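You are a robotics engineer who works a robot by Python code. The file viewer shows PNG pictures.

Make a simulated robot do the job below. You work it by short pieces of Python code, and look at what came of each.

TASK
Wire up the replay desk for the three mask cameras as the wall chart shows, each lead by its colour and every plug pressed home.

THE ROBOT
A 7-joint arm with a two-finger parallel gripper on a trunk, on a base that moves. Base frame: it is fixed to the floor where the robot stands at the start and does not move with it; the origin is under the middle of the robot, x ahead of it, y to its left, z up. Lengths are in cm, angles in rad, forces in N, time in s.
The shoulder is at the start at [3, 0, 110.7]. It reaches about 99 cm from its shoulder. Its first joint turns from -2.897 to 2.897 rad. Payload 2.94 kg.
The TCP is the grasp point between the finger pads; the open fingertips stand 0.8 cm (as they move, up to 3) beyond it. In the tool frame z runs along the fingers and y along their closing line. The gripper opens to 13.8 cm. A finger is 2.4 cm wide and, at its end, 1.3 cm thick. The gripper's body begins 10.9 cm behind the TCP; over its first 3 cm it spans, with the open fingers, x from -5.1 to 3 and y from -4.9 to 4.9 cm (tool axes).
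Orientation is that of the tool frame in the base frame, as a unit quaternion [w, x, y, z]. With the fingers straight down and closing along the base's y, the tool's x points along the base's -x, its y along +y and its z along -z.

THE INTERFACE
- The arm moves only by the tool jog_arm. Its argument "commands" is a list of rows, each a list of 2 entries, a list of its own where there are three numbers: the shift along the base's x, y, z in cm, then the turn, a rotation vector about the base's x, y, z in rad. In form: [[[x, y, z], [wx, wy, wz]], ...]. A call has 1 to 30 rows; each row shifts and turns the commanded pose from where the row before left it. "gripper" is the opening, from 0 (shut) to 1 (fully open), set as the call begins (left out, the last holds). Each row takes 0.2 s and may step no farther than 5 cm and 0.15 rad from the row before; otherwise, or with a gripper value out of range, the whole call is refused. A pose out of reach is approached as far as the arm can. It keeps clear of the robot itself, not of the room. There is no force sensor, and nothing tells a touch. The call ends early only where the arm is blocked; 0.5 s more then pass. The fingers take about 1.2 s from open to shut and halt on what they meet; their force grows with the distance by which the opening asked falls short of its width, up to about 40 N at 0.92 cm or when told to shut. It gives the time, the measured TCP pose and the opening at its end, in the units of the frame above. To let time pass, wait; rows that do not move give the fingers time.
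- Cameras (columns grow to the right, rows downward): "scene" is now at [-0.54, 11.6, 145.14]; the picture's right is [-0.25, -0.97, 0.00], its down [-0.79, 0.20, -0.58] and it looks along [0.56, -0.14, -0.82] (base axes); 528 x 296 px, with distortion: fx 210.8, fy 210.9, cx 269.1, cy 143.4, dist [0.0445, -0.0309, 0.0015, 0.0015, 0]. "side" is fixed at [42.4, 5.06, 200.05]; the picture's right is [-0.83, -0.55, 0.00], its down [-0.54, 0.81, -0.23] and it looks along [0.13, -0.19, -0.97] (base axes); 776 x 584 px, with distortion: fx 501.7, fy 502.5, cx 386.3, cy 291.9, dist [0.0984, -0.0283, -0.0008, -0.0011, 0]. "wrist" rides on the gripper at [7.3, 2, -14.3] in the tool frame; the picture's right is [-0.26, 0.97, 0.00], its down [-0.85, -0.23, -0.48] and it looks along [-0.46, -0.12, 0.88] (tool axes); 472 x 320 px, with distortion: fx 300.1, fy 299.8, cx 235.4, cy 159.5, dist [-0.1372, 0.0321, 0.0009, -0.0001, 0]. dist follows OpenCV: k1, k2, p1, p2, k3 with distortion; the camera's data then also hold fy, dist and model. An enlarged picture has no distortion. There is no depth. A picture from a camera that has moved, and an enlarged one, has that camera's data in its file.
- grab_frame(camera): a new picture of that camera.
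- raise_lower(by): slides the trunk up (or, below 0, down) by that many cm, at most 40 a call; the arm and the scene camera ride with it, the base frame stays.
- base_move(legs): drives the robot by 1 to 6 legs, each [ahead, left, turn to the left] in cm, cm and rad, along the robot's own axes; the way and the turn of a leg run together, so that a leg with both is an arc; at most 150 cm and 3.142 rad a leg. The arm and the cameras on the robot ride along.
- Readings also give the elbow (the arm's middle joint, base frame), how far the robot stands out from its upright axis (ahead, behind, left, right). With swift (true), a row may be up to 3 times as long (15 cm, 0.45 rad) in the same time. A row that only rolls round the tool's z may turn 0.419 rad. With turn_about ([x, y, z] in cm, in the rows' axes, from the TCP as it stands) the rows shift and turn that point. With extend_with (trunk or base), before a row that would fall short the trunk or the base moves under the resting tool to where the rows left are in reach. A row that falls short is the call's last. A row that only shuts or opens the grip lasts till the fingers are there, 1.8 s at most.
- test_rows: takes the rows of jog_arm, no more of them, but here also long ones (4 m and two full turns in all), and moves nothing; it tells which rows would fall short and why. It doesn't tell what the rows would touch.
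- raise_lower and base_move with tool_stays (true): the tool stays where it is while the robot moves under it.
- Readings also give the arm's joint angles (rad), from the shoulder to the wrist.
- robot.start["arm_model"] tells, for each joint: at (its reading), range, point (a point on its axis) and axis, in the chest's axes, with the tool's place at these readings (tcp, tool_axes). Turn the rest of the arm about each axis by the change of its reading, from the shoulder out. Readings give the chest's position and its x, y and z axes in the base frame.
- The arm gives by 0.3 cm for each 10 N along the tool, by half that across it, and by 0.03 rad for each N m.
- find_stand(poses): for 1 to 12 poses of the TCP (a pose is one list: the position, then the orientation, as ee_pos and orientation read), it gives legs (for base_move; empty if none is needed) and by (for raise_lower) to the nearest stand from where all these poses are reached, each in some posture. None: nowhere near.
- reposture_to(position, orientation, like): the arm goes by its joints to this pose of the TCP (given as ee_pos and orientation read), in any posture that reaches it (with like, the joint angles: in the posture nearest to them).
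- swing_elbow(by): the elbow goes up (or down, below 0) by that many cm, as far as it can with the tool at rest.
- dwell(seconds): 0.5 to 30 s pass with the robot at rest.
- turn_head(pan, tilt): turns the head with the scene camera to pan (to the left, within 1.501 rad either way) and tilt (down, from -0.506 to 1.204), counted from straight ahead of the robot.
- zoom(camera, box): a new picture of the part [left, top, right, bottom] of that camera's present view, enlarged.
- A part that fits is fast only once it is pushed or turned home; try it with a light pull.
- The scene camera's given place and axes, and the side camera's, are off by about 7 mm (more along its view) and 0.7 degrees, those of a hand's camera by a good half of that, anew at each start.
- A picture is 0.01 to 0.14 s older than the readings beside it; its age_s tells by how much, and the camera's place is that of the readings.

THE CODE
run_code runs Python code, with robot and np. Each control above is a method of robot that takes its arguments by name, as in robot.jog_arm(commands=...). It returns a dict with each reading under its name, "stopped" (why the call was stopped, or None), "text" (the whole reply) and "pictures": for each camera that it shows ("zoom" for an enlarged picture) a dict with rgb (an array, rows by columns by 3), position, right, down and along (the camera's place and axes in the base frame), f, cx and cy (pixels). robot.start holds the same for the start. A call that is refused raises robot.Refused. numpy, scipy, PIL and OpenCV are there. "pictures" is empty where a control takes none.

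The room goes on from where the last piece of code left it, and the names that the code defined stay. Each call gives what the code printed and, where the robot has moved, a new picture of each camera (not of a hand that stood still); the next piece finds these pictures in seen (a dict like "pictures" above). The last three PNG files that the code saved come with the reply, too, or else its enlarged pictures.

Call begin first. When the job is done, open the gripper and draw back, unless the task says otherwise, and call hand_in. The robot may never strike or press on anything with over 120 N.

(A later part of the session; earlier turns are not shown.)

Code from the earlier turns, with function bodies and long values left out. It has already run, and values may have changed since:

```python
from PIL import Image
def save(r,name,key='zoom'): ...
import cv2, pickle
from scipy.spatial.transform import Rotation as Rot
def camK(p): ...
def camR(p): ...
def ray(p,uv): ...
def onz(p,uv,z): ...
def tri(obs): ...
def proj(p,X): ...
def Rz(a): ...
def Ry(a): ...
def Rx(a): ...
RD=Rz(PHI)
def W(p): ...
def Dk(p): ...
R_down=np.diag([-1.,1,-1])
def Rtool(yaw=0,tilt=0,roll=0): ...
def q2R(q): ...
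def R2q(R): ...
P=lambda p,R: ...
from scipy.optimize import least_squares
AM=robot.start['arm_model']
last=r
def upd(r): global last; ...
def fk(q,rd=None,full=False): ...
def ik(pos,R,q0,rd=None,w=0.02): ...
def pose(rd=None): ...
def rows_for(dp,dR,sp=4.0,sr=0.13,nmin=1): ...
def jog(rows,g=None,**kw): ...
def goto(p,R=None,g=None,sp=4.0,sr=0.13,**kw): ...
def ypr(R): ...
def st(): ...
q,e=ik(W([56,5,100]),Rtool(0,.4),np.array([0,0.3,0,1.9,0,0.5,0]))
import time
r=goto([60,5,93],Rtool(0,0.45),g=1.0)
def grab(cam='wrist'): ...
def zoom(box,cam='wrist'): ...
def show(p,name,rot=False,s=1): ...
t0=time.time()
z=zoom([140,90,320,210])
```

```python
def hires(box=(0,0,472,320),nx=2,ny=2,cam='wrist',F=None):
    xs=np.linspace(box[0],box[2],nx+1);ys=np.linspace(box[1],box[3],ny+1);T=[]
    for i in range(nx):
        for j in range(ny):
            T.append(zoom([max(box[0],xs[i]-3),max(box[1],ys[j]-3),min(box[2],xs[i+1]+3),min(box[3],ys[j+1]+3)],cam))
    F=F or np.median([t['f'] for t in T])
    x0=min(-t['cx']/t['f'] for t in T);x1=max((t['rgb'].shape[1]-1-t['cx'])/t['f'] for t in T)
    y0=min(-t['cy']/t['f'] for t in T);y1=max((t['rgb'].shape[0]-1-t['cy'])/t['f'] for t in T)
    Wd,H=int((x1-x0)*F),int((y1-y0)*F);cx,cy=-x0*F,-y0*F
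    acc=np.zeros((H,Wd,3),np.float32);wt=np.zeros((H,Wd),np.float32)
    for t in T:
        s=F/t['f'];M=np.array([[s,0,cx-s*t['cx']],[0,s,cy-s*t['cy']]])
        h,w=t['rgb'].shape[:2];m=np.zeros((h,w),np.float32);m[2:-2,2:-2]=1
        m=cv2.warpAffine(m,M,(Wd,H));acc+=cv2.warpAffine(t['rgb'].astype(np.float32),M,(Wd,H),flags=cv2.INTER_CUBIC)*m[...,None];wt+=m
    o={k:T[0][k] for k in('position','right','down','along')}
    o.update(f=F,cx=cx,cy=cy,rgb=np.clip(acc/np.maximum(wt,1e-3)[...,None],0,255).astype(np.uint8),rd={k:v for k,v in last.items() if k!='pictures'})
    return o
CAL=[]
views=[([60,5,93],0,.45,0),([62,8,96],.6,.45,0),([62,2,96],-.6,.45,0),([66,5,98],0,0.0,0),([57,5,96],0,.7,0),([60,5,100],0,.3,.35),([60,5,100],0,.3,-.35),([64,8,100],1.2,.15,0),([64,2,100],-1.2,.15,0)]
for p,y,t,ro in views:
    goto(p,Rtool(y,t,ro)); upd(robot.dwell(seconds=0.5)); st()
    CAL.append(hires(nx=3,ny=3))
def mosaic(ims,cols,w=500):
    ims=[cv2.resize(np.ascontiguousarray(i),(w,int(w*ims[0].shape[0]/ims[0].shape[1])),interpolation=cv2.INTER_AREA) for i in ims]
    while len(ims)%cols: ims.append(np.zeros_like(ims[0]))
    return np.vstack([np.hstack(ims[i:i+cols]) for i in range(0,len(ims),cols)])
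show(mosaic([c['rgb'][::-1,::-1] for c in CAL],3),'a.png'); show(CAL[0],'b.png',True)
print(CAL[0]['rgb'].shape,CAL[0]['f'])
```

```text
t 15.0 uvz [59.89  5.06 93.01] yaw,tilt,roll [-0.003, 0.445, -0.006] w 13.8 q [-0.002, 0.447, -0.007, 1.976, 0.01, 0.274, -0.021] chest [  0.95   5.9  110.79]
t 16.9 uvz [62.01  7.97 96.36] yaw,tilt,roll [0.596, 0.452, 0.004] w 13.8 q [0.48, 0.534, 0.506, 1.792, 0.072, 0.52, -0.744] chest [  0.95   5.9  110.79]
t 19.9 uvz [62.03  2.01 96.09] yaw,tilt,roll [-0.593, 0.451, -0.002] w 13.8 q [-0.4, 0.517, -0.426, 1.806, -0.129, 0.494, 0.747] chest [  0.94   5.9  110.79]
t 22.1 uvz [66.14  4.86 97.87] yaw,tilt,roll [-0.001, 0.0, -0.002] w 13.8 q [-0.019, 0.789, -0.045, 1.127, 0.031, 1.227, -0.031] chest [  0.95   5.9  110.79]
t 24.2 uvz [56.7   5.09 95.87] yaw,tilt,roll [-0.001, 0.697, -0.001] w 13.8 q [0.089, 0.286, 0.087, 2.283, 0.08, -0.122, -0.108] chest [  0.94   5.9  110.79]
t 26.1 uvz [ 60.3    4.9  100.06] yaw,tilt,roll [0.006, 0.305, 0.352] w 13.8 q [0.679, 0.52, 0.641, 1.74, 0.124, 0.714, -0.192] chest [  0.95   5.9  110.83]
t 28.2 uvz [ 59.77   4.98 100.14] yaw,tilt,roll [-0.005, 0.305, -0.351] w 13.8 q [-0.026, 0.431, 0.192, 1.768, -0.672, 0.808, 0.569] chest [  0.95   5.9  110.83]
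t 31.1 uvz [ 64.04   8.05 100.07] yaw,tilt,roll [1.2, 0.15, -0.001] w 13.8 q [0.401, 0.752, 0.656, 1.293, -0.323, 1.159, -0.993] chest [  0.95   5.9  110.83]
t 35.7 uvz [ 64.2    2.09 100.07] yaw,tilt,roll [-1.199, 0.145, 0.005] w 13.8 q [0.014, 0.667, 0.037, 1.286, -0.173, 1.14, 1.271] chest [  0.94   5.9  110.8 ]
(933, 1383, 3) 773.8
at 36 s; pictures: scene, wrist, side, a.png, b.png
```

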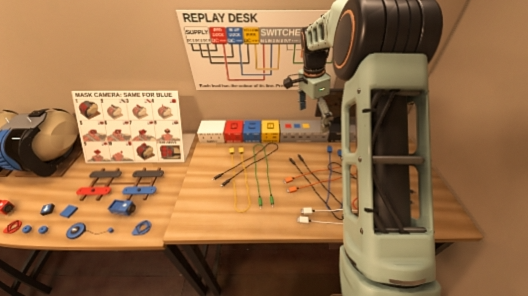

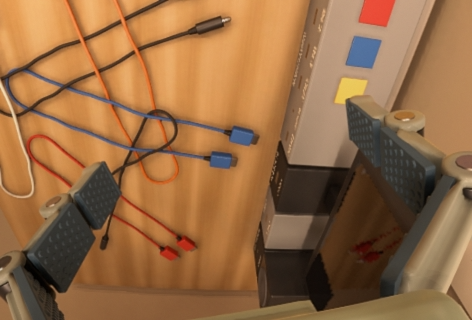

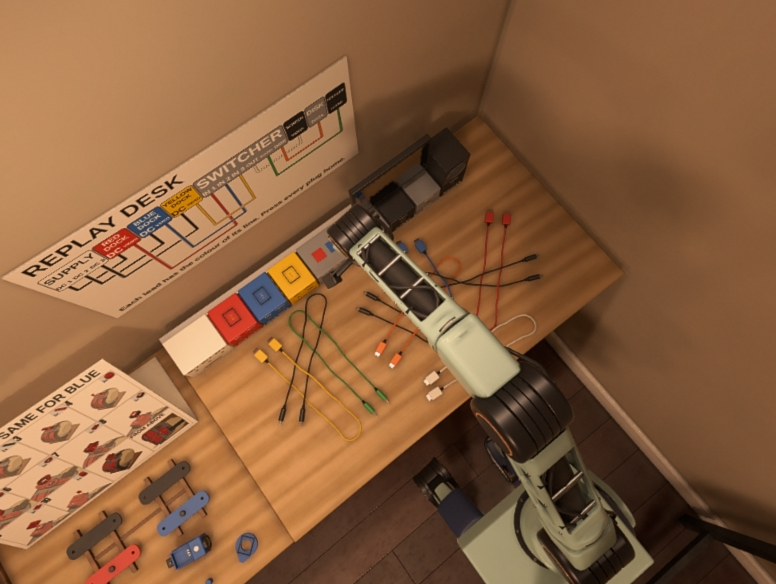

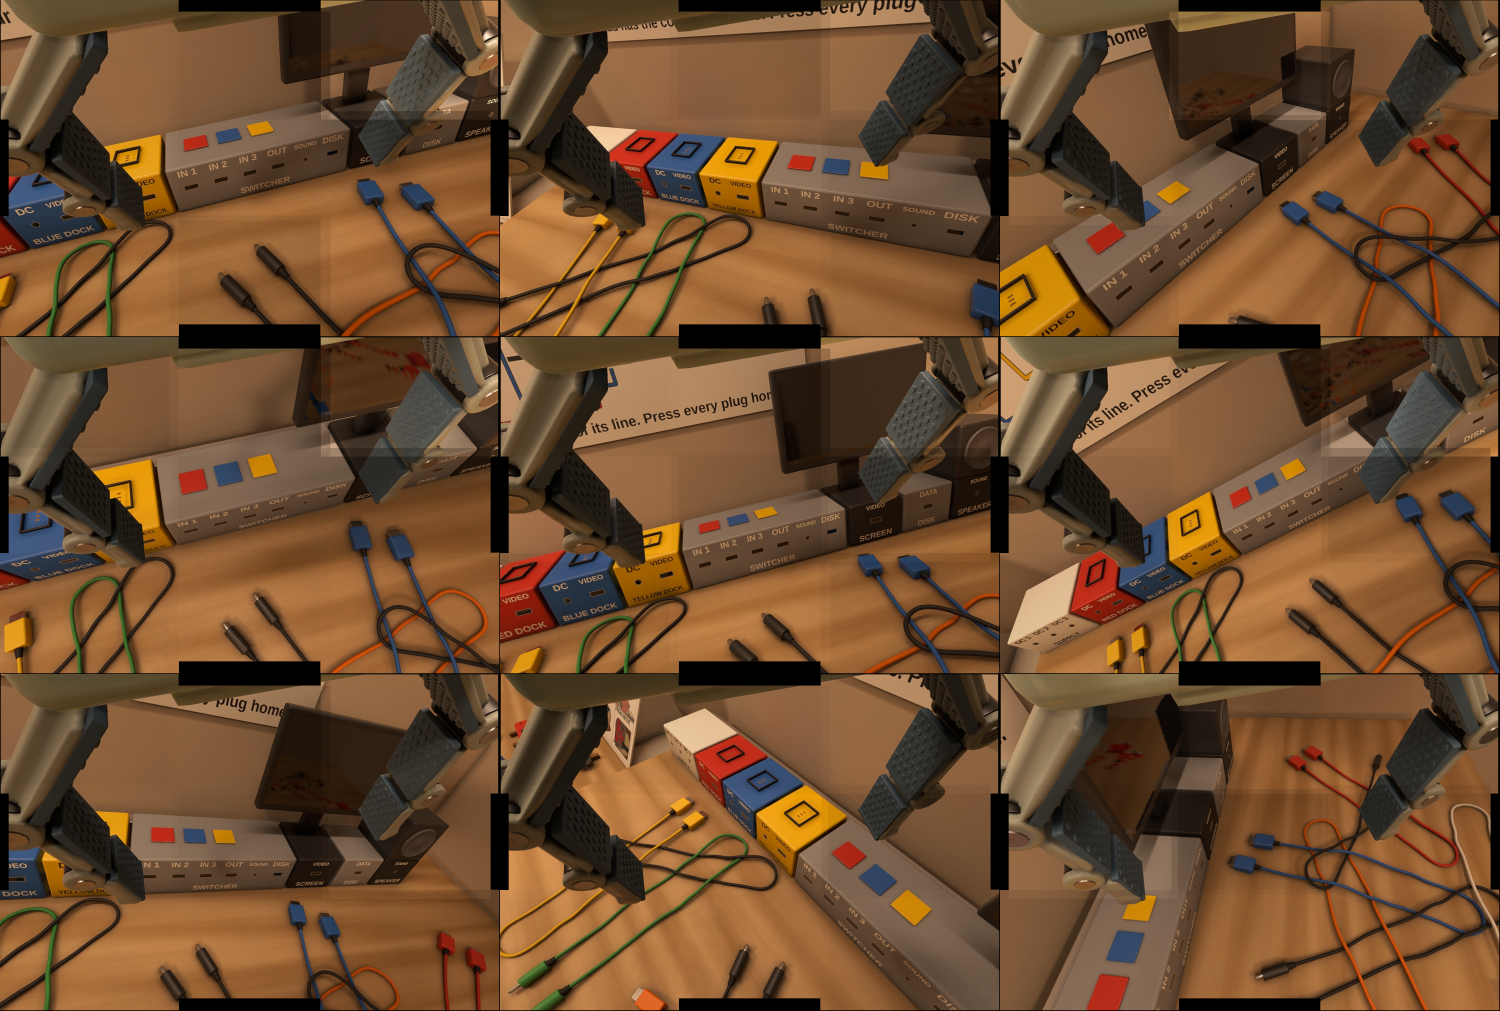

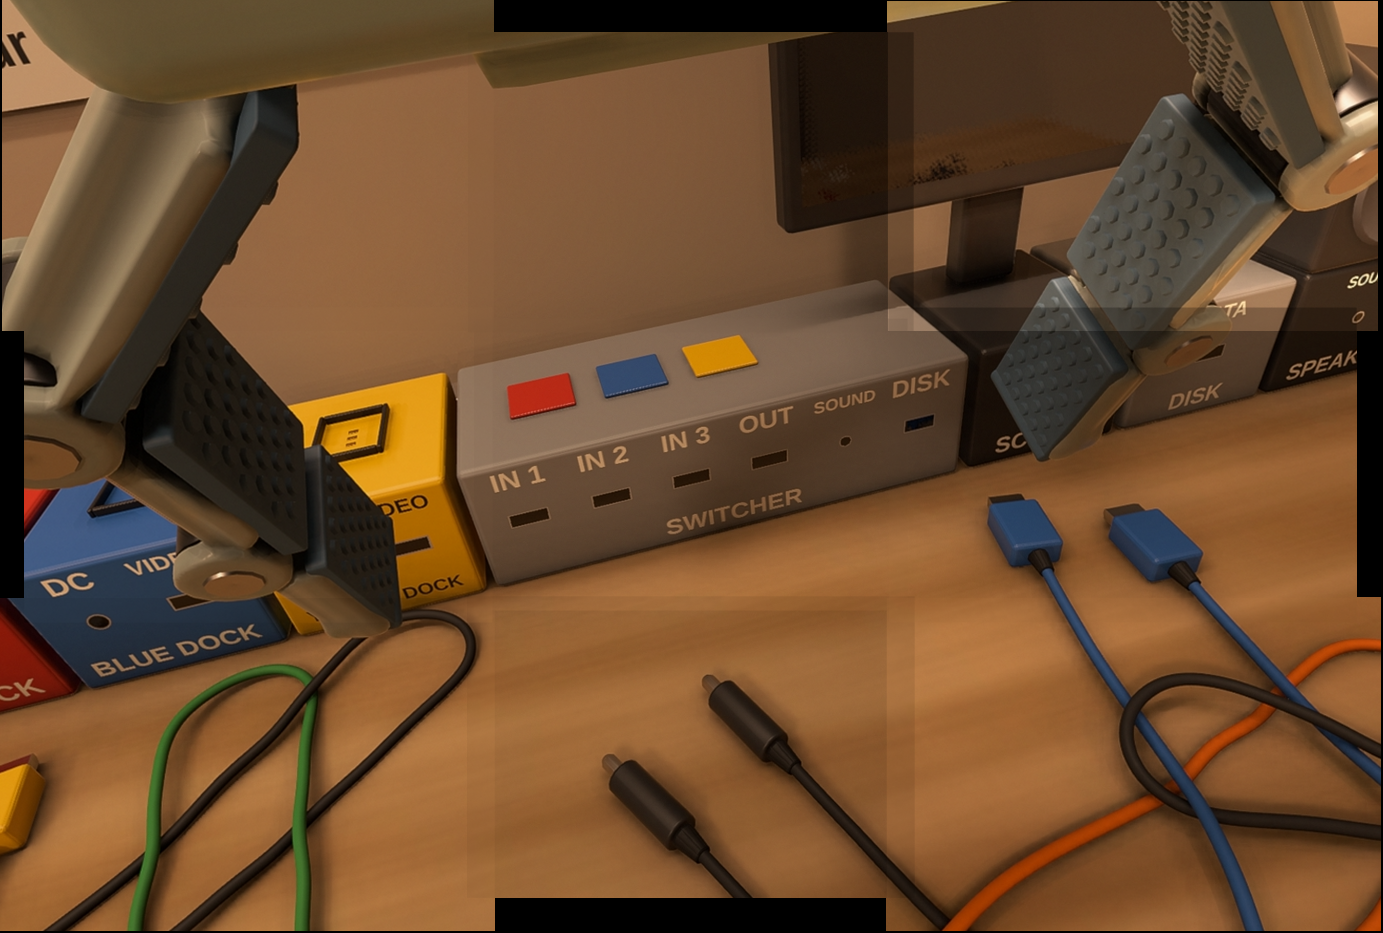

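```python
def unrot(p,uv,s=1):
    h,w=p['rgb'].shape[:2]; return (w-1-uv[0]/s, h-1-uv[1]/s)
def mz(i,uv):
    c=CAL[i]; s=500/c['rgb'].shape[1]; sy=337/c['rgb'].shape[0]
    return c,unrot(c,((uv[0]-500*(i%3))/s,(uv[1]-337*(i//3))/sy))
print(Dk(tri([(CAL[0],unrot(CAL[0],(529,517))),mz(1,(778,203)),mz(2,(1124,293))])[0]))
print(Dk(tri([(CAL[0],unrot(CAL[0],(919,423))),mz(1,(955,231)),mz(2,(1251,188))])[0]))
print(Dk(tri([(CAL[0],unrot(CAL[0],(542,396))),mz(1,(801,162)),mz(2,(1106,238))])[0]))
def ortho(p,O,ex,ey,nx,ny,res):
    # O centre (desk), ex,ey unit axes (desk) ; res cm/px
    gx,gy=np.meshgrid((np.arange(nx)-(nx-1)/2)*res,(np.arange(ny)-(ny-1)/2)*res)
    X=(np.array(O,float)+gx[...,None]*np.array(ex,float)+gy[...,None]*np.array(ey,float)).reshape(-1,3)@RD.T
    Xc=(X-np.array(p['position']))@camR(p)
    x=Xc[:,0]/Xc[:,2];y=Xc[:,1]/Xc[:,2]
    if 'dist' in p:
        k1,k2,p1,p2,k3=p['dist'];r2=x*x+y*y;rad=1+k1*r2+k2*r2*r2
        x,y=x*rad+2*p1*x*y+p2*(r2+2*x*x),y*rad+p1*(r2+2*y*y)+2*p2*x*y
    mx=(x*p['f']+p['cx']);my=(y*p.get('fy',p['f'])+p['cy']);mx[Xc[:,2]<=0]=-1e4
    return cv2.remap(p['rgb'],mx.reshape(ny,nx).astype(np.float32),my.reshape(ny,nx).astype(np.float32),cv2.INTER_CUBIC)
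ims=[ortho(c,[72,3,85.5],[0,-1,0],[0,0,-1],700,220,0.05) for c in CAL]
show(mosaic(ims,2,700),'a.png')
```

```text
[72.39  9.91 83.44]
[72.43 -7.15 83.56]
[77.32  8.34 85.92]
at 36 s; pictures: a.png
```

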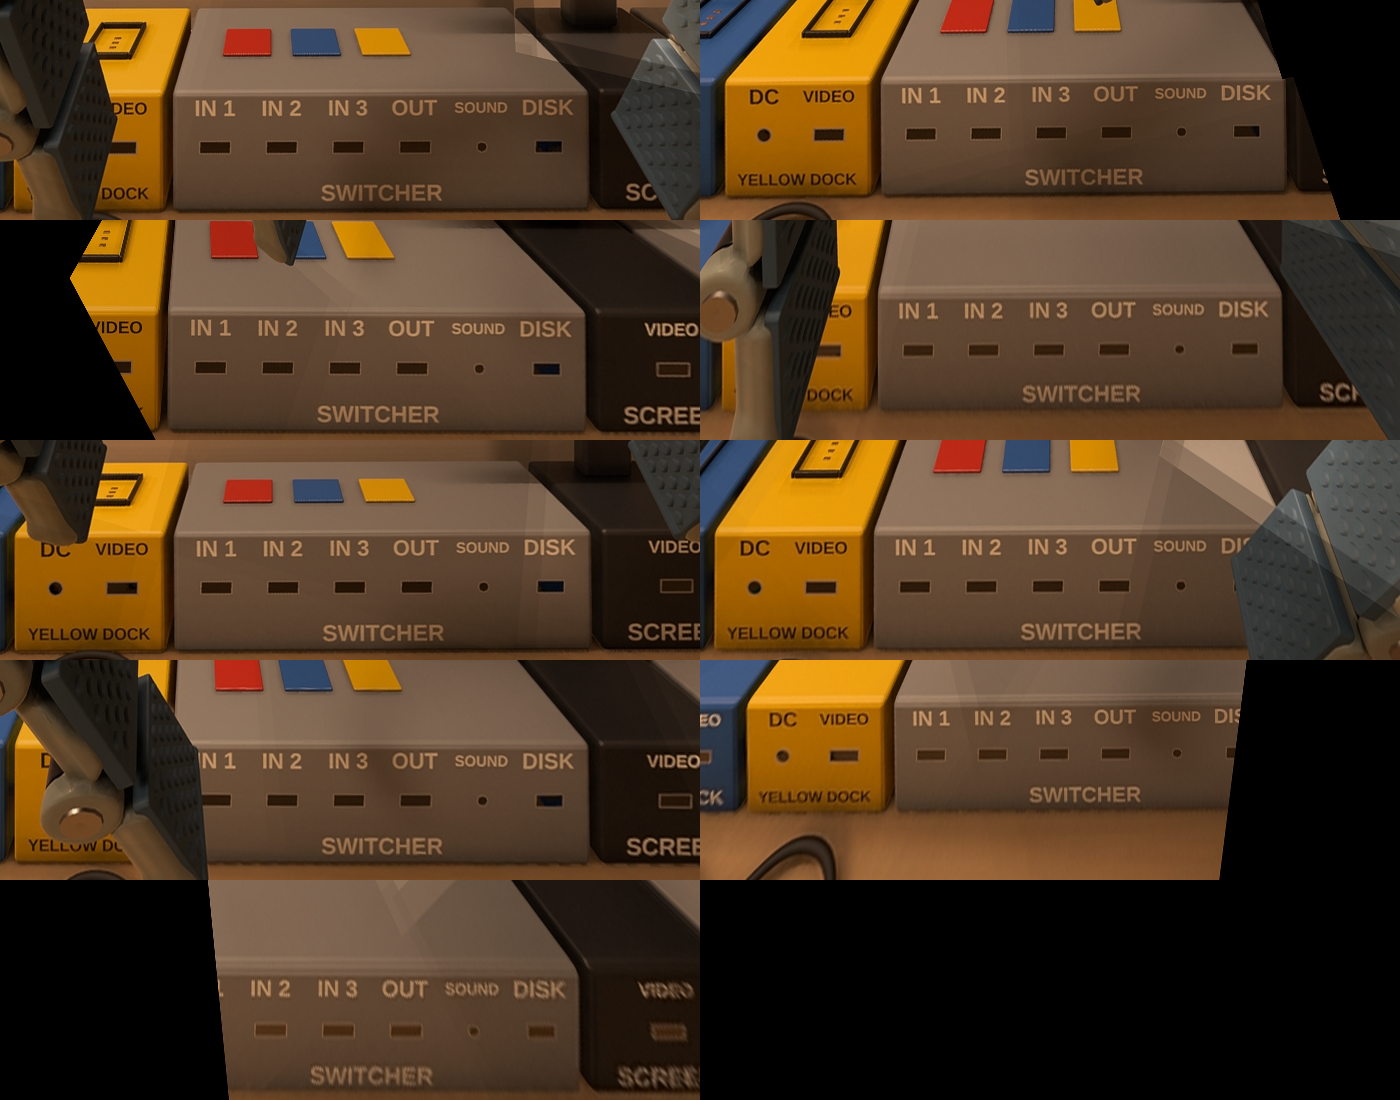

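```python
CX=np.zeros(6)   # correction of wrist camera (cam frame): t, rotvec
def fixw(p,cx=None):
    cx=CX if cx is None else cx
    if 'raw' in p: p=p['raw']
    R=camR(p); U,_,Vt=np.linalg.svd(R); R=U@Vt
    R2=R@Rot.from_rotvec(cx[3:]).as_matrix(); o=dict(p); o['raw']=p
    o['position']=np.array(p['position'])+R@cx[:3]; o['right'],o['down'],o['along']=R2[:,0],R2[:,1],R2[:,2]
    return o
def gray(im):
    g=cv2.cvtColor(im,cv2.COLOR_RGB2GRAY).astype(np.float32); g=np.log(g+8)
    return cv2.GaussianBlur(g,(0,0),1.0)-cv2.GaussianBlur(g,(0,0),8)
def subpk(m):
    j,i=np.unravel_index(m.argmax(),m.shape); dx=dy=0
    if 0<i<m.shape[1]-1: dx=.5*(m[j,i-1]-m[j,i+1])/(m[j,i-1]-2*m[j,i]+m[j,i+1])
    if 0<j<m.shape[0]-1: dy=.5*(m[j-1,i]-m[j+1,i])/(m[j-1,i]-2*m[j,i]+m[j+1,i])
    return i+dx,j+dy,m[j,i]
def match(ref,p,O,ex,ey,w,h,srch,res=0.03):
    n,m,s=int(w/res)|1,int(h/res)|1,int(srch/res)
    T=gray(ortho(ref,O,ex,ey,n+40,m+40,res))[20:-20,20:-20]; I=gray(ortho(p,O,ex,ey,n+2*s,m+2*s,res))
    i,j,sc=subpk(cv2.matchTemplate(I,T,cv2.TM_CCOEFF_NORMED))
    X=np.array(O)+(i-s)*res*np.array(ex)+(j-s)*res*np.array(ey)
    return proj(p,W(X))[0],sc
FR_=([0,-1,0],[0,0,-1]); TOP=([0,-1,0],[-1,0,0])
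feats=[([72.4,9.9-3.41*k,84.4],FR_,2.8,3.4,0) for k in range(6)]+[([72.4,1.4,81.1],FR_,6.5,1.5,0),([72.4,14.7,84.4],FR_,2.8,3.4,1),([72.4,18,84.4],FR_,2.4,3.4,1),([72.4,-13.5,84.4],FR_,3,3.4,2)]
feats+=[([77.3,8.3-3.9*k,86.0],TOP,3.6,3.6,3) for k in range(3)]
def collect(Xs,srch,thr=0.6):
    ob=[];C=[fixw(c) for c in CAL]
    for k,(O,ax,w,h,ri) in enumerate(feats):
        for i,c in enumerate(C):
            uv,sc=match(C[ri],c,Xs[k],*ax,w,h,srch)
            if sc>thr: ob.append((k,i,uv,sc))
    return ob
def ba(ob,Xs):
    def f(x):
        C=[fixw(c,x[:6]) for c in CAL];X=x[6:].reshape(-1,3)
        return np.r_[np.concatenate([proj(C[i],W(X[k]))[0]-uv for k,i,uv,sc in ob]),0.01*(X-Xs).ravel()]
    s=least_squares(f,np.r_[CX,np.ravel(Xs)],loss='soft_l1',f_scale=1.5,x_scale=np.r_[1,1,1,.03,.03,.03,np.ones(Xs.size)])
    return s.x[:6],s.x[6:].reshape(-1,3),s.fun[:2*len(ob)].reshape(-1,2)
Xs=np.array([f[0] for f in feats],float)
for it,sr in enumerate([1.2,.8,.5]):
    ob=collect(Xs,sr); CX,Xs,e=ba(ob,Xs); print(len(ob),CX[:3],np.round(CX[3:],4).tolist(),np.median(np.linalg.norm(e,axis=1)))
print(Xs)
for i in range(9):
    ee=np.array([e[n] for n,o in enumerate(ob) if o[1]==i]); print(i,len(ee),np.median(ee,0),ee.std(0))
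```

```text
86 [ 0.63 -0.24 -0.22] [-0.013, 0.0009, 0.0055] 1.0200297268237042
96 [ 0.63 -0.27 -0.25] [-0.0142, 0.0016, 0.0051] 1.0797886319001122
96 [ 0.63 -0.27 -0.25] [-0.0142, 0.0016, 0.0051] 1.0816049678256268
[[ 72.92  10.44  84.61]
 [ 72.85   6.99  84.68]
 [ 72.85   3.57  84.64]
 [ 72.85   0.14  84.62]
 [ 72.85  -3.29  84.6 ]
 [ 72.83  -6.7   84.59]
 [ 72.87   1.88  81.38]
 [ 73.    15.75  83.93]
 [ 72.97  19.06  84.07]
 [ 72.78 -13.11  84.83]
 [ 77.62   9.08  86.32]
 [ 77.34   5.11  86.41]
 [ 77.4    1.25  86.41]]
0 11 [-0.76  1.01] [0.36 0.32]
1 11 [-0.33  0.28] [0.23 0.31]
2 10 [-0.81 -0.17] [0.22 0.16]
3 10 [ 0.69 -0.76] [0.29 0.4 ]
4 13 [ 0.01 -1.62] [0.3  0.39]
5 11 [-0.11  0.63] [0.34 0.29]
6 11 [-0.79  0.81] [0.47 0.17]
7 11 [ 1.07 -0.03] [0.51 0.25]
8 8 [ 1.12 -0.69] [0.4  0.46]
at 36 s; pictures: none, as the robot has not moved
```

```python
SUR=[]
for p,y,t in [([60,-12,93],0,.55),([60,-25,93],-0.1,.55),([63,-20,97],0.3,.25),([60,20,93],0,.55),([60,30,93],0,.55),([60,40,93],0.1,.55),([63,33,98],-0.2,.25)]:
    goto(p,Rtool(y,t)); upd(robot.dwell(seconds=0.5)); st()
    SUR.append(fixw(hires(box=(60,20,412,260),nx=3,ny=3)))
ims=[ortho(c,[72.85,-19,84],[0,-1,0],[0,0,-1],1000,300,0.03) for c in SUR[:3]]
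show(mosaic(ims,1,1000),'a.png')
ims=[ortho(c,[72.85,31,84],[0,-1,0],[0,0,-1],1300,260,0.03) for c in SUR[3:]]
show(mosaic(ims,1,1300),'b.png')
```

```text
t 38.6 uvz [ 59.97 -12.22  93.15] yaw,tilt,roll [-0.002, 0.553, -0.001] w 13.8 q [0.852, 0.567, 0.567, 1.939, -0.323, 0.206, -0.145] chest [  0.96   5.84 110.72]
t 40.3 uvz [ 59.86 -24.98  92.49] yaw,tilt,roll [-0.096, 0.549, 0.002] w 13.8 q [1.051, 0.716, 0.614, 1.721, -0.316, 0.333, -0.295] chest [  0.96   5.84 110.72]
t 42.0 uvz [ 63.11 -19.81  96.92] yaw,tilt,roll [0.291, 0.251, -0.004] w 13.8 q [0.876, 0.829, 0.702, 1.293, -0.407, 0.981, -0.511] chest [  0.96   5.86 110.75]
t 45.1 uvz [60.14 19.85 93.42] yaw,tilt,roll [0.007, 0.552, 0.001] w 13.8 q [-0.34, 0.466, -0.014, 1.983, -0.757, 0.225, 1.014] chest [  0.92   5.92 110.68]
t 46.7 uvz [60.1  29.83 92.94] yaw,tilt,roll [-0.003, 0.547, -0.004] w 13.8 q [-0.574, 0.559, -0.056, 1.831, -0.737, 0.358, 1.171] chest [  0.92   5.92 110.68]
t 48.2 uvz [59.95 40.41 93.08] yaw,tilt,roll [0.102, 0.554, 0.003] w 13.8 q [-0.654, 0.665, 0.037, 1.637, -0.74, 0.468, 1.175] chest [  1.07   5.99 110.61]
t 50.0 uvz [62.96 32.86 98.07] yaw,tilt,roll [-0.2, 0.248, -0.002] w 13.8 q [-0.375, 0.73, 0.223, 1.267, -0.374, 0.997, 0.897] chest [  1.07   5.99 110.61]
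at 50 s; pictures: scene, wrist, side, a.png, b.png
```

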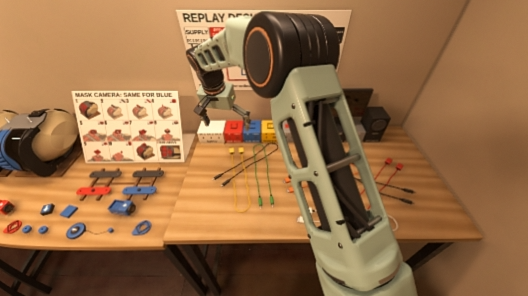

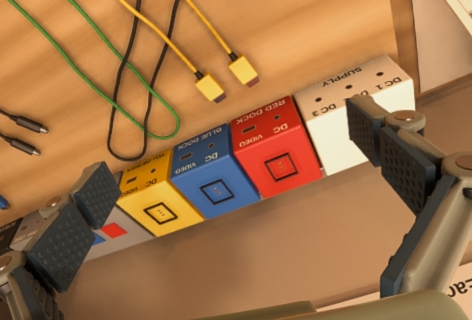

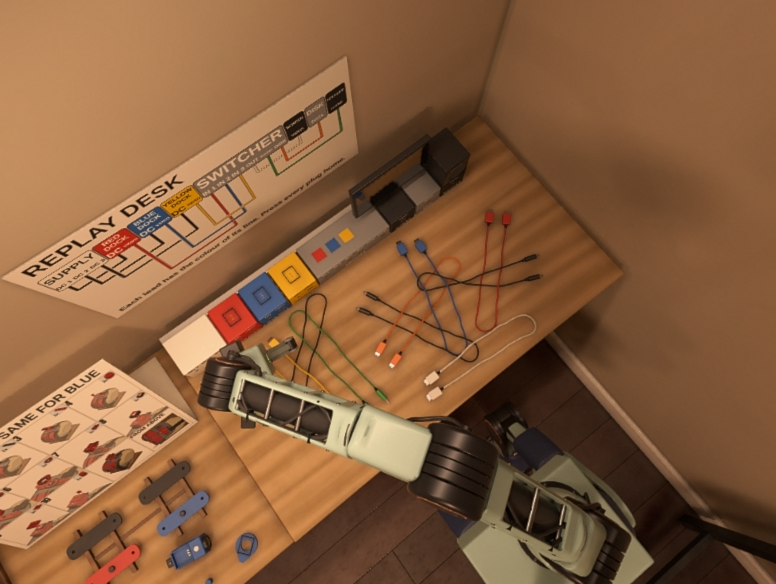

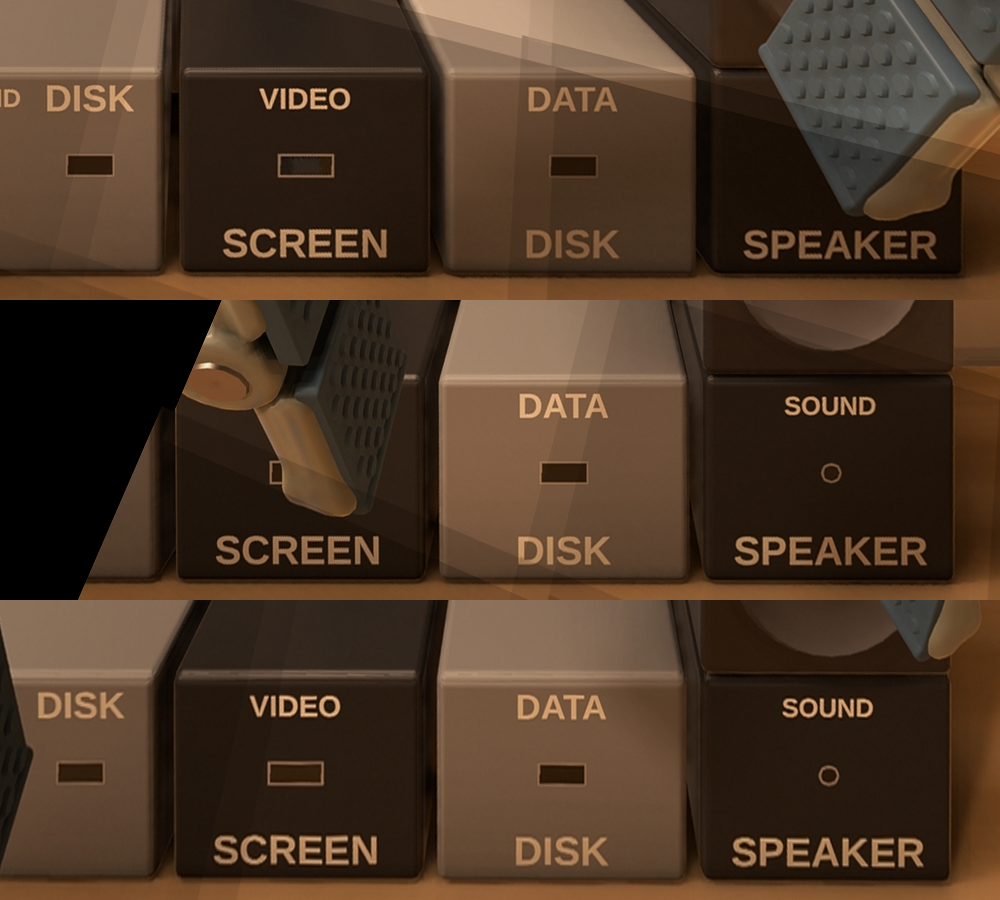

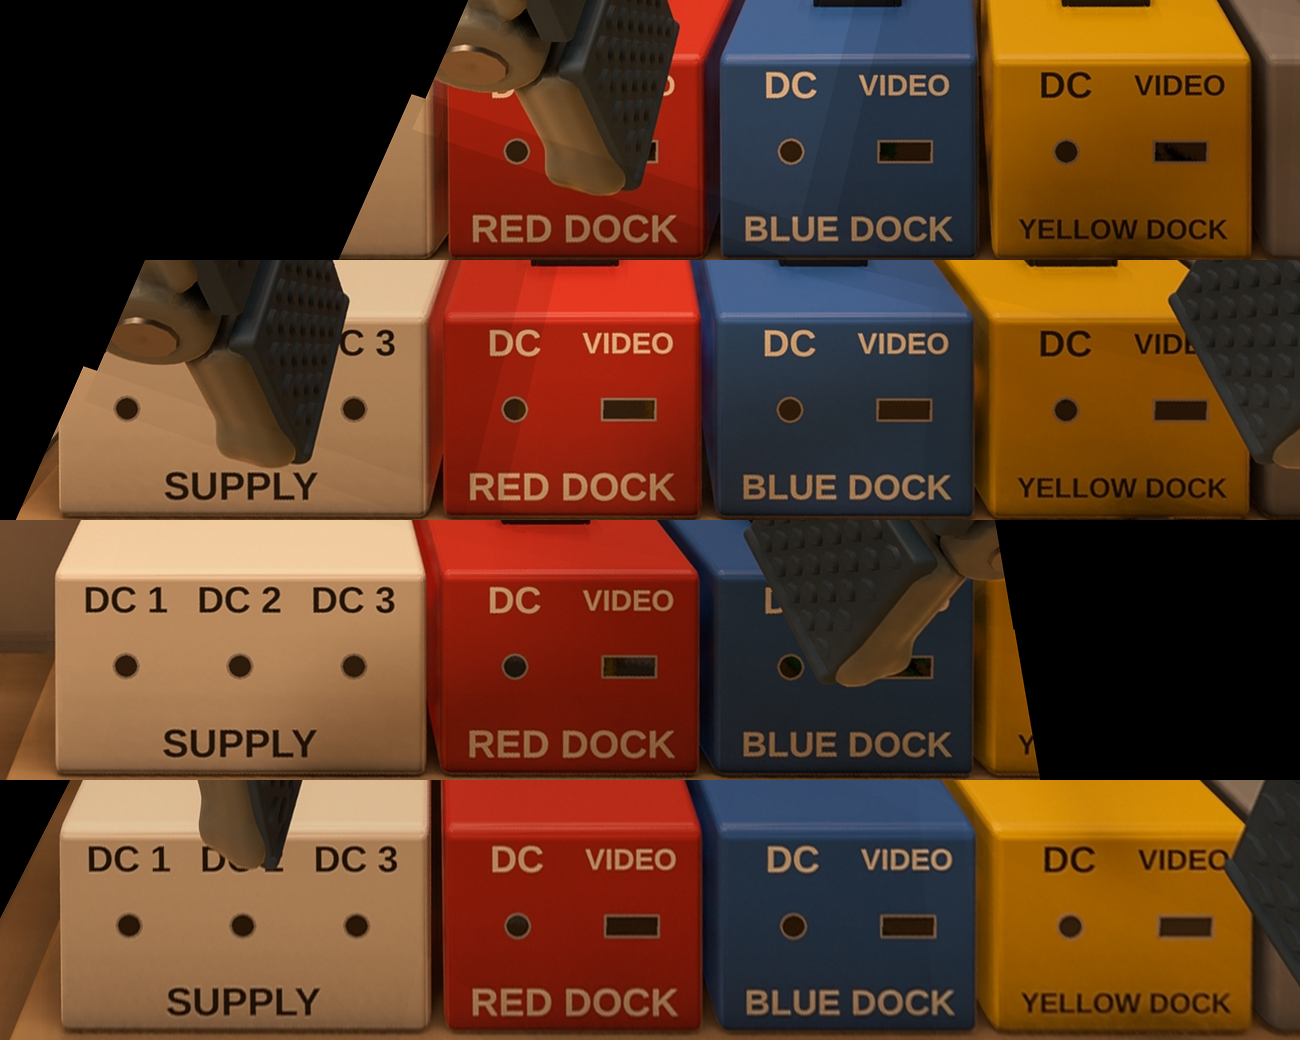

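```python
for c in CAL+SUR:
    rd=c['rd']; p,R=fk(rd['joint angles'],rd); p1,R1=pose(rd)
    raw=c.get('raw',c)
    print(Dk(p1-p),np.round(Rot.from_matrix(R1@R.T).as_rotvec(),4).tolist(), R1.T@(raw['position']-p1), np.round((R1.T@camR(raw))[:,2],4).tolist())
```

```text
[-0.01  0.   -0.13] [-0.0005, 0.0003, 0.0004] [  7.17   1.91 -14.3 ] [-0.4602, -0.1247, 0.8789]
[-0.07  0.11 -0.16] [-0.0014, -0.0011, -0.0024] [  7.08   1.73 -14.39] [-0.4578, -0.1217, 0.8807]
[-0.02  0.08 -0.13] [0.0004, 0.0013, -0.0008] [  6.96   1.86 -14.25] [-0.4594, -0.1222, 0.8797]
[ 0.17  0.05 -0.06] [0.0004, -0.0012, 0.0013] [  7.3    1.77 -14.27] [-0.4611, -0.1257, 0.8785]
[ 0.07 -0.03 -0.09] [-0.0001, -0.002, -0.0011] [  7.11   1.93 -14.34] [-0.4593, -0.1258, 0.8794]
[ 0.12 -0.12 -0.15] [-0.0, 0.0003, -0.002] [  7.2    2.01 -14.31] [-0.4575, -0.1243, 0.8804]
[-0.06 -0.   -0.12] [0.0001, 0.0015, -0.0016] [  7.1    1.83 -14.16] [-0.4591, -0.1243, 0.8796]
[ 0.02 -0.08 -0.02] [-0.0009, 0.0, -0.0011] [  7.27   1.83 -14.25] [-0.46, -0.1258, 0.8789]
[ 0.07 -0.04 -0.13] [0.0004, -0.0027, -0.0007] [  7.11   1.98 -14.23] [-0.4613, -0.1265, 0.8782]
[-0.06 -0.01  0.03] [-0.0, 0.0011, -0.0] [  7.17   1.83 -14.33] [-0.4592, -0.1252, 0.8795]
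[-0.1   0.08 -0.12] [0.0008, -0.0002, 0.0022] [  7.1    1.88 -14.29] [-0.4585, -0.1276, 0.8794]
[-0.03  0.13 -0.18] [0.0002, 0.0017, -0.0007] [  7.17   1.82 -14.32] [-0.4585, -0.1226, 0.8802]
[0.01 0.03 0.05] [-0.0007, -0.0019, -0.0007] [  7.17   1.79 -14.13] [-0.4579, -0.124, 0.8803]
[ 0.01  0.06 -0.03] [0.0, 0.0011, 0.0003] [  7.21   1.87 -14.2 ] [-0.4606, -0.1237, 0.879]
[-0.08 -0.05  0.18] [0.0026, -0.0006, 0.0025] [  7.28   2.02 -14.2 ] [-0.4604, -0.1259, 0.8787]
[-0.14 -0.22  0.03] [0.0003, 0.0018, -0.0008] [  7.25   2.   -14.38] [-0.4617, -0.1233, 0.8784]
at 50 s; pictures: none, as the robot has not moved
```

```python
UF=72.85; ZS=83.5
SOCK={'DC1':46.7,'DC2':43.3,'DC3':39.9,'RDC':35.05,'RV':31.6,'BDC':26.8,'BV':23.35,'YDC':18.5,'YV':15.05,'IN1':10.35,'IN2':6.9,'IN3':3.5,'OUT':0.05,'SND':-3.35,'DSK':-6.75,'SCR':-13.1,'DAT':-21.1,'SPK':-29.0}
def stype(n): return 'dc' if 'DC' in n else 'jack' if n in('SND','SPK') else 'usb' if n in('DSK','DAT') else 'hdmi'
SSZ={'dc':(.72,.72),'jack':(.52,.52),'usb':(1.41,.64),'hdmi':(1.61,.66)}
def edge(im,s=1.5):
    g=np.log(im.astype(np.float32)+15);g=cv2.GaussianBlur(g,(0,0),s)
    return np.sqrt((cv2.Sobel(g,cv2.CV_32F,1,0)**2+cv2.Sobel(g,cv2.CV_32F,0,1)**2).sum(2))
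def findsock(p,n,O,srch=0.5,res=0.0125):
    w,h=SSZ[stype(n)]; tw,th=int((w+.5)/res)|1,int((h+.5)/res)|1;s=int(srch/res)
    gx,gy=np.meshgrid((np.arange(tw)-tw//2)*res,(np.arange(th)-th//2)*res)
    d=np.hypot(gx,gy)-w/2 if w==h else np.maximum(abs(gx)-w/2,abs(gy)-h/2)
    T=np.exp(-.5*((d+.02)/.05)**2).astype(np.float32)
    I=edge(ortho(p,O,*FR_,tw+2*s,th+2*s,res),2.5)
    i,j,sc=subpk(cv2.matchTemplate(I,T,cv2.TM_CCOEFF_NORMED))
    X=np.array(O)+(i-s)*res*np.array(FR_[0])+(j-s)*res*np.array(FR_[1])
    return X,proj(p,W(X))[0],sc
ALL=[fixw(c) for c in CAL]+SUR
ob=[]
names=list(SOCK)
for i,c in enumerate(ALL):
    s=''
    for k,n in enumerate(names):
        X,uv,sc=findsock(c,n,[UF,SOCK[n],ZS])
        if sc>0.72: ob.append((k,i,uv,sc)); s+=f' {n}({X[1]-SOCK[n]:.2f},{X[2]-ZS:.2f})'
    print(i,s)
```

```text
0  BDC(0.18,-0.04) SND(0.06,-0.10)
1  SND(0.06,-0.09) DSK(0.02,-0.11)
2  SND(0.08,-0.01)
3 
4  BDC(0.06,0.06) YDC(0.12,0.08) SND(0.04,0.04) DAT(-0.17,0.05)
5  DC1(-0.36,0.18) DC2(-0.30,0.17) DC3(-0.24,0.14) SND(0.08,-0.13) DAT(-0.15,-0.25)
6  SND(0.08,-0.10)
7  DC3(-0.43,0.50) SND(0.06,-0.03)
8 
9  SND(0.08,0.05) DSK(0.04,0.04) SCR(-0.08,0.02) DAT(-0.11,0.01)
10  DAT(0.17,-0.19) SPK(0.06,-0.20)
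11  DSK(0.33,-0.18) DAT(0.24,-0.24)
12  RDC(-0.05,-0.15) BDC(-0.03,-0.15) BV(-0.02,-0.16) YDC(0.01,-0.15) YV(0.02,-0.15) IN2(-0.12,-0.16)
13  DC1(-0.01,-0.06) DC3(-0.02,-0.08) RDC(0.01,-0.08) RV(0.04,-0.09) BDC(0.00,-0.10) BV(0.02,-0.10) YDC(0.02,-0.11) YV(0.03,-0.12)
14  DC1(0.02,0.02) DC2(0.00,0.01) DC3(-0.02,0.01) RDC(-0.00,0.01) RV(0.01,0.01) BDC(-0.02,-0.02)
15  DC1(-0.07,0.03) DC2(-0.09,0.03) DC3(-0.10,0.02) RDC(-0.08,0.05) BDC(-0.11,0.01)
at 50 s; pictures: none, as the robot has not moved
```

```python
ob=[]
for i,c in enumerate(ALL):
    res=[(k,)+findsock(c,n,[UF,SOCK[n],ZS]) for k,n in enumerate(names)]
    for k,X,uv,sc in res:
        if sc>0.55 and np.linalg.norm(W(X)-c['position'])<38: ob.append((k,i,uv,sc))
print(len(ob))
# label patches
lab=[]
for k,n in enumerate(names):
    vs=[(o[3]*ALL[o[1]]['f']/np.linalg.norm(W([UF,SOCK[n],ZS])-ALL[o[1]]['position']),o[1]) for o in ob if o[0]==k]
    ri=max(vs)[1]
    for dz in (1.95,-2.3):
        O=[UF,SOCK[n],ZS+dz]; oo=[]
        for _,i in vs:
            uv,sc=match(ALL[ri],ALL[i],O,*FR_,2.6,1.2,0.5,res=0.02)
            if sc>0.85: oo.append((i,uv,sc))
        if len(oo)>=2 and gray(ortho(ALL[ri],O,*FR_,130,60,0.02)).std()>0.06:
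            lab.append(O)
            for i,uv,sc in oo: ob.append((18+len(lab)-1,i,uv,sc))
X0=np.array([[UF,SOCK[n],ZS] for n in names]+lab); print(len(ob),len(X0))
def jax(rd):
    q=rd['joint angles'];R=np.eye(3);t=np.zeros(3);out=[];C=np.array(rd['chest axes']).T;c=np.array(rd['chest position'])
    for i in range(7):
        a=np.array(AM['axis'][i]);a=a/np.linalg.norm(a);p=np.array(AM['point'][i])
        out.append((C@(R@p+t)+c,C@R@a))
        Ri=Rot.from_rotvec(a*(q[i]-AM['at'][i])).as_matrix();t=t+R@(p-Ri@p);R=R@Ri
    return out
JA=[jax(c['rd']) for c in ALL]
oi=np.array([o[1] for o in ob]);ok_=np.array([o[0] for o in ob]);ouv=np.array([o[2] for o in ob])
def cams(cx,dq,dv):
    out=[]
    for i,c in enumerate(ALL):
        c=fixw(c,cx);p=c['position'];R=camR(c)
        w=sum(d*a for d,(pp,a) in zip(dq,JA[i]))+dv[i,3:];t=sum(d*np.cross(a,p-pp) for d,(pp,a) in zip(dq,JA[i]))+dv[i,:3]
        out.append((p+t,Rot.from_rotvec(w).as_matrix()@R,c['f'],c['cx'],c['cy']))
    return out
def solve(sq,sv,sr):
    nv=len(ALL)
    def f(x):
        cx,dq,dv,pl,Y=x[:6],x[6:13],x[13:13+6*nv].reshape(nv,6),x[13+6*nv:15+6*nv],x[15+6*nv:].reshape(-1,2)
        X=np.c_[pl[0]+pl[1]*Y[:,0],Y]@RD.T;C=cams(cx,dq,dv);e=np.zeros((len(ob),2))
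        for i,(p,R,ff,cx_,cy_) in enumerate(C):
            m=oi==i;Xc=(X[ok_[m]]-p)@R;e[m]=Xc[:,:2]/Xc[:,2:]*ff+[cx_,cy_]-ouv[m]
        e=e/0.4; e=np.sign(e)*np.sqrt(2*(np.sqrt(1+e*e)-1))
        return np.r_[e.ravel(),dq/sq,(dv[:,:3]/sv).ravel(),(dv[:,3:]/sr).ravel(),cx[:3]/.5,cx[3:]/.01]
    s=least_squares(f,np.r_[CX,np.zeros(7+6*nv),UF,0,X0[:,1:].ravel()],x_scale='jac');x=s.x
    print('cost',s.cost,'cx',x[:3],np.round(x[3:6],4).tolist(),'dq',np.round(x[6:13],4).tolist(),'plane',np.round(x[13+6*nv:15+6*nv],4).tolist(),'med',np.median(abs(s.fun[:2*len(ob)]))*.4)
    dv=x[13:13+6*nv].reshape(nv,6); print(np.c_[dv[:,:3]@RD,dv[:,3:]@RD*1000]); print(x[15+6*nv:].reshape(-1,2)[:18].T)
    return x
x1=solve(1e-6,.06,.0015); x2=solve(0.005,.06,.0015)
```

```text
86
209 48
cost 47.735814065326025 cx [ 0.58 -0.17 -0.05] [-0.0081, 0.0028, 0.005] dq [-0.0, 0.0, 0.0, -0.0, -0.0, 0.0, 0.0] plane [72.7522, 0.0033] med 0.08688594974256231
[[ 0.05 -0.04 -0.01 -0.48 -0.35 -0.04]
 [-0.   -0.01 -0.03  0.18  0.21 -1.11]
 [-0.05  0.01 -0.02 -0.49  0.63  0.18]
 [-0.02  0.02 -0.01  0.78  0.46 -0.53]
 [-0.   -0.01 -0.04  0.67  0.89 -0.17]
 [-0.01 -0.05  0.03 -1.22 -0.34 -0.45]
 [-0.    0.02  0.03 -0.29 -0.31  0.23]
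 [-0.05  0.02 -0.02  0.26  1.26  0.34]
 [-0.01  0.03 -0.01  0.48  0.14  0.18]
 [ 0.05  0.07 -0.1   0.16  1.11  1.33]
 [ 0.03 -0.    0.03 -0.14 -0.79  0.08]
 [-0.01 -0.06  0.05 -0.45 -0.58 -1.28]
 [-0.01  0.04  0.09  0.88 -1.08  0.57]
 [-0.01 -0.02  0.06 -0.69 -0.61  0.51]
 [-0.01 -0.02 -0.   -0.9   0.03 -0.52]
 [ 0.05  0.03 -0.05  0.72  0.16  0.16]]
[[ 46.66  43.24  39.83  35.02  31.6   26.8   23.39  18.59  15.18  10.38   6.98   3.57   0.17  -3.24  -6.64 -13.04 -20.96 -28.87]
 [ 83.36  83.36  83.37  83.38  83.38  83.38  83.38  83.39  83.39  83.39  83.39  83.39  83.39  83.4   83.4   83.41  83.4   83.41]]
cost 47.527211573881736 cx [ 0.57 -0.16 -0.07] [-0.008, 0.0032, 0.0043] dq [-0.0001, 0.0005, 0.0003, -0.0008, -0.0004, 0.0005, 0.001] plane [72.7707, 0.0031] med 0.08669265808499903
[[ 0.05 -0.05 -0.   -0.53 -0.41 -0.21]
 [-0.   -0.02 -0.04  0.09  0.23 -1.15]
 [-0.05 -0.   -0.02 -0.44  0.54  0.  ]
 [-0.02  0.02 -0.    0.83  0.37 -0.52]
 [ 0.   -0.02 -0.04  0.54  0.81 -0.38]
 [-0.01 -0.05  0.02 -1.22 -0.3  -0.39]
 [-0.01  0.01  0.03 -0.29 -0.22  0.2 ]
 [-0.05  0.02 -0.02  0.33  1.25  0.44]
 [-0.    0.03 -0.01  0.51  0.05  0.24]
 [ 0.05  0.07 -0.1   0.11  1.17  1.3 ]
 [ 0.03 -0.    0.03 -0.13 -0.74  0.09]
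 [-0.01 -0.06  0.05 -0.46 -0.63 -1.07]
 [-0.01  0.04  0.09  0.99 -1.05  0.51]
 [-0.01 -0.02  0.06 -0.59 -0.58  0.49]
 [-0.   -0.02 -0.   -0.87  0.06 -0.49]
 [ 0.06  0.04 -0.05  0.72  0.13  0.34]]
[[ 46.68  43.27  39.85  35.04  31.62  26.82  23.4   18.6   15.2   10.4    6.99   3.59   0.18  -3.23  -6.63 -13.04 -20.96 -28.87]
 [ 83.37  83.37  83.38  83.39  83.39  83.4   83.39  83.41  83.41  83.4   83.4   83.41  83.41  83.41  83.41  83.42  83.41  83.42]]
at 50 s; pictures: none, as the robot has not moved
```

```python
nv=len(ALL); x=x1
CX=x[:6].copy(); Cc=cams(x[:6],x[6:13],x[13:13+6*nv].reshape(nv,6))
ALLc=[dict(rgb=c['rgb'],position=p,right=R[:,0],down=R[:,1],along=R[:,2],f=f,cx=cx,cy=cy) for c,(p,R,f,cx,cy) in zip(ALL,Cc)]
PL=x[13+6*nv:15+6*nv].copy(); Y=x[15+6*nv:].reshape(-1,2)
uf=lambda v:PL[0]+PL[1]*v
ZS=83.39
SOCK={n:float(Y[k,0]) for k,n in enumerate(names)}
SP=lambda n:np.array([uf(SOCK[n]),SOCK[n],ZS])
pickle.dump(dict(CX=CX,PL=PL,SOCK=SOCK,ALLc=ALLc),open('cal.pkl','wb'))
goto([60,28,92],Rtool(0,0.0),g=1.0); upd(robot.dwell(seconds=.5)); st()
A=fixw(hires(box=(100,10,400,230),nx=3,ny=3))
goto([62,28,90],Rtool(0.0,0.4),g=2.0/13.8); upd(robot.dwell(seconds=1.5)); st()
B=fixw(hires(box=(130,10,370,200),nx=2,ny=2))
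show(A,'a.png',True); show(B,'b.png',True)
print(A['rgb'].shape,B['rgb'].shape)
```

```text
t 51.5 uvz [59.97 28.01 91.98] yaw,tilt,roll [0.001, -0.0, 0.0] w 13.8 q [-0.19, 0.819, 0.332, 1.293, -0.272, 1.075, 0.541] chest [  1.07   5.99 110.61]
t 54.3 uvz [61.94 27.99 89.86] yaw,tilt,roll [0.002, 0.4, -0.002] w 1.96 q [-0.367, 0.667, 0.11, 1.681, -0.518, 0.483, 0.852] chest [  1.07   5.99 110.61]
(913, 1305, 3) (618, 868, 3)
at 54 s; pictures: scene, wrist, side, a.png, b.png
```

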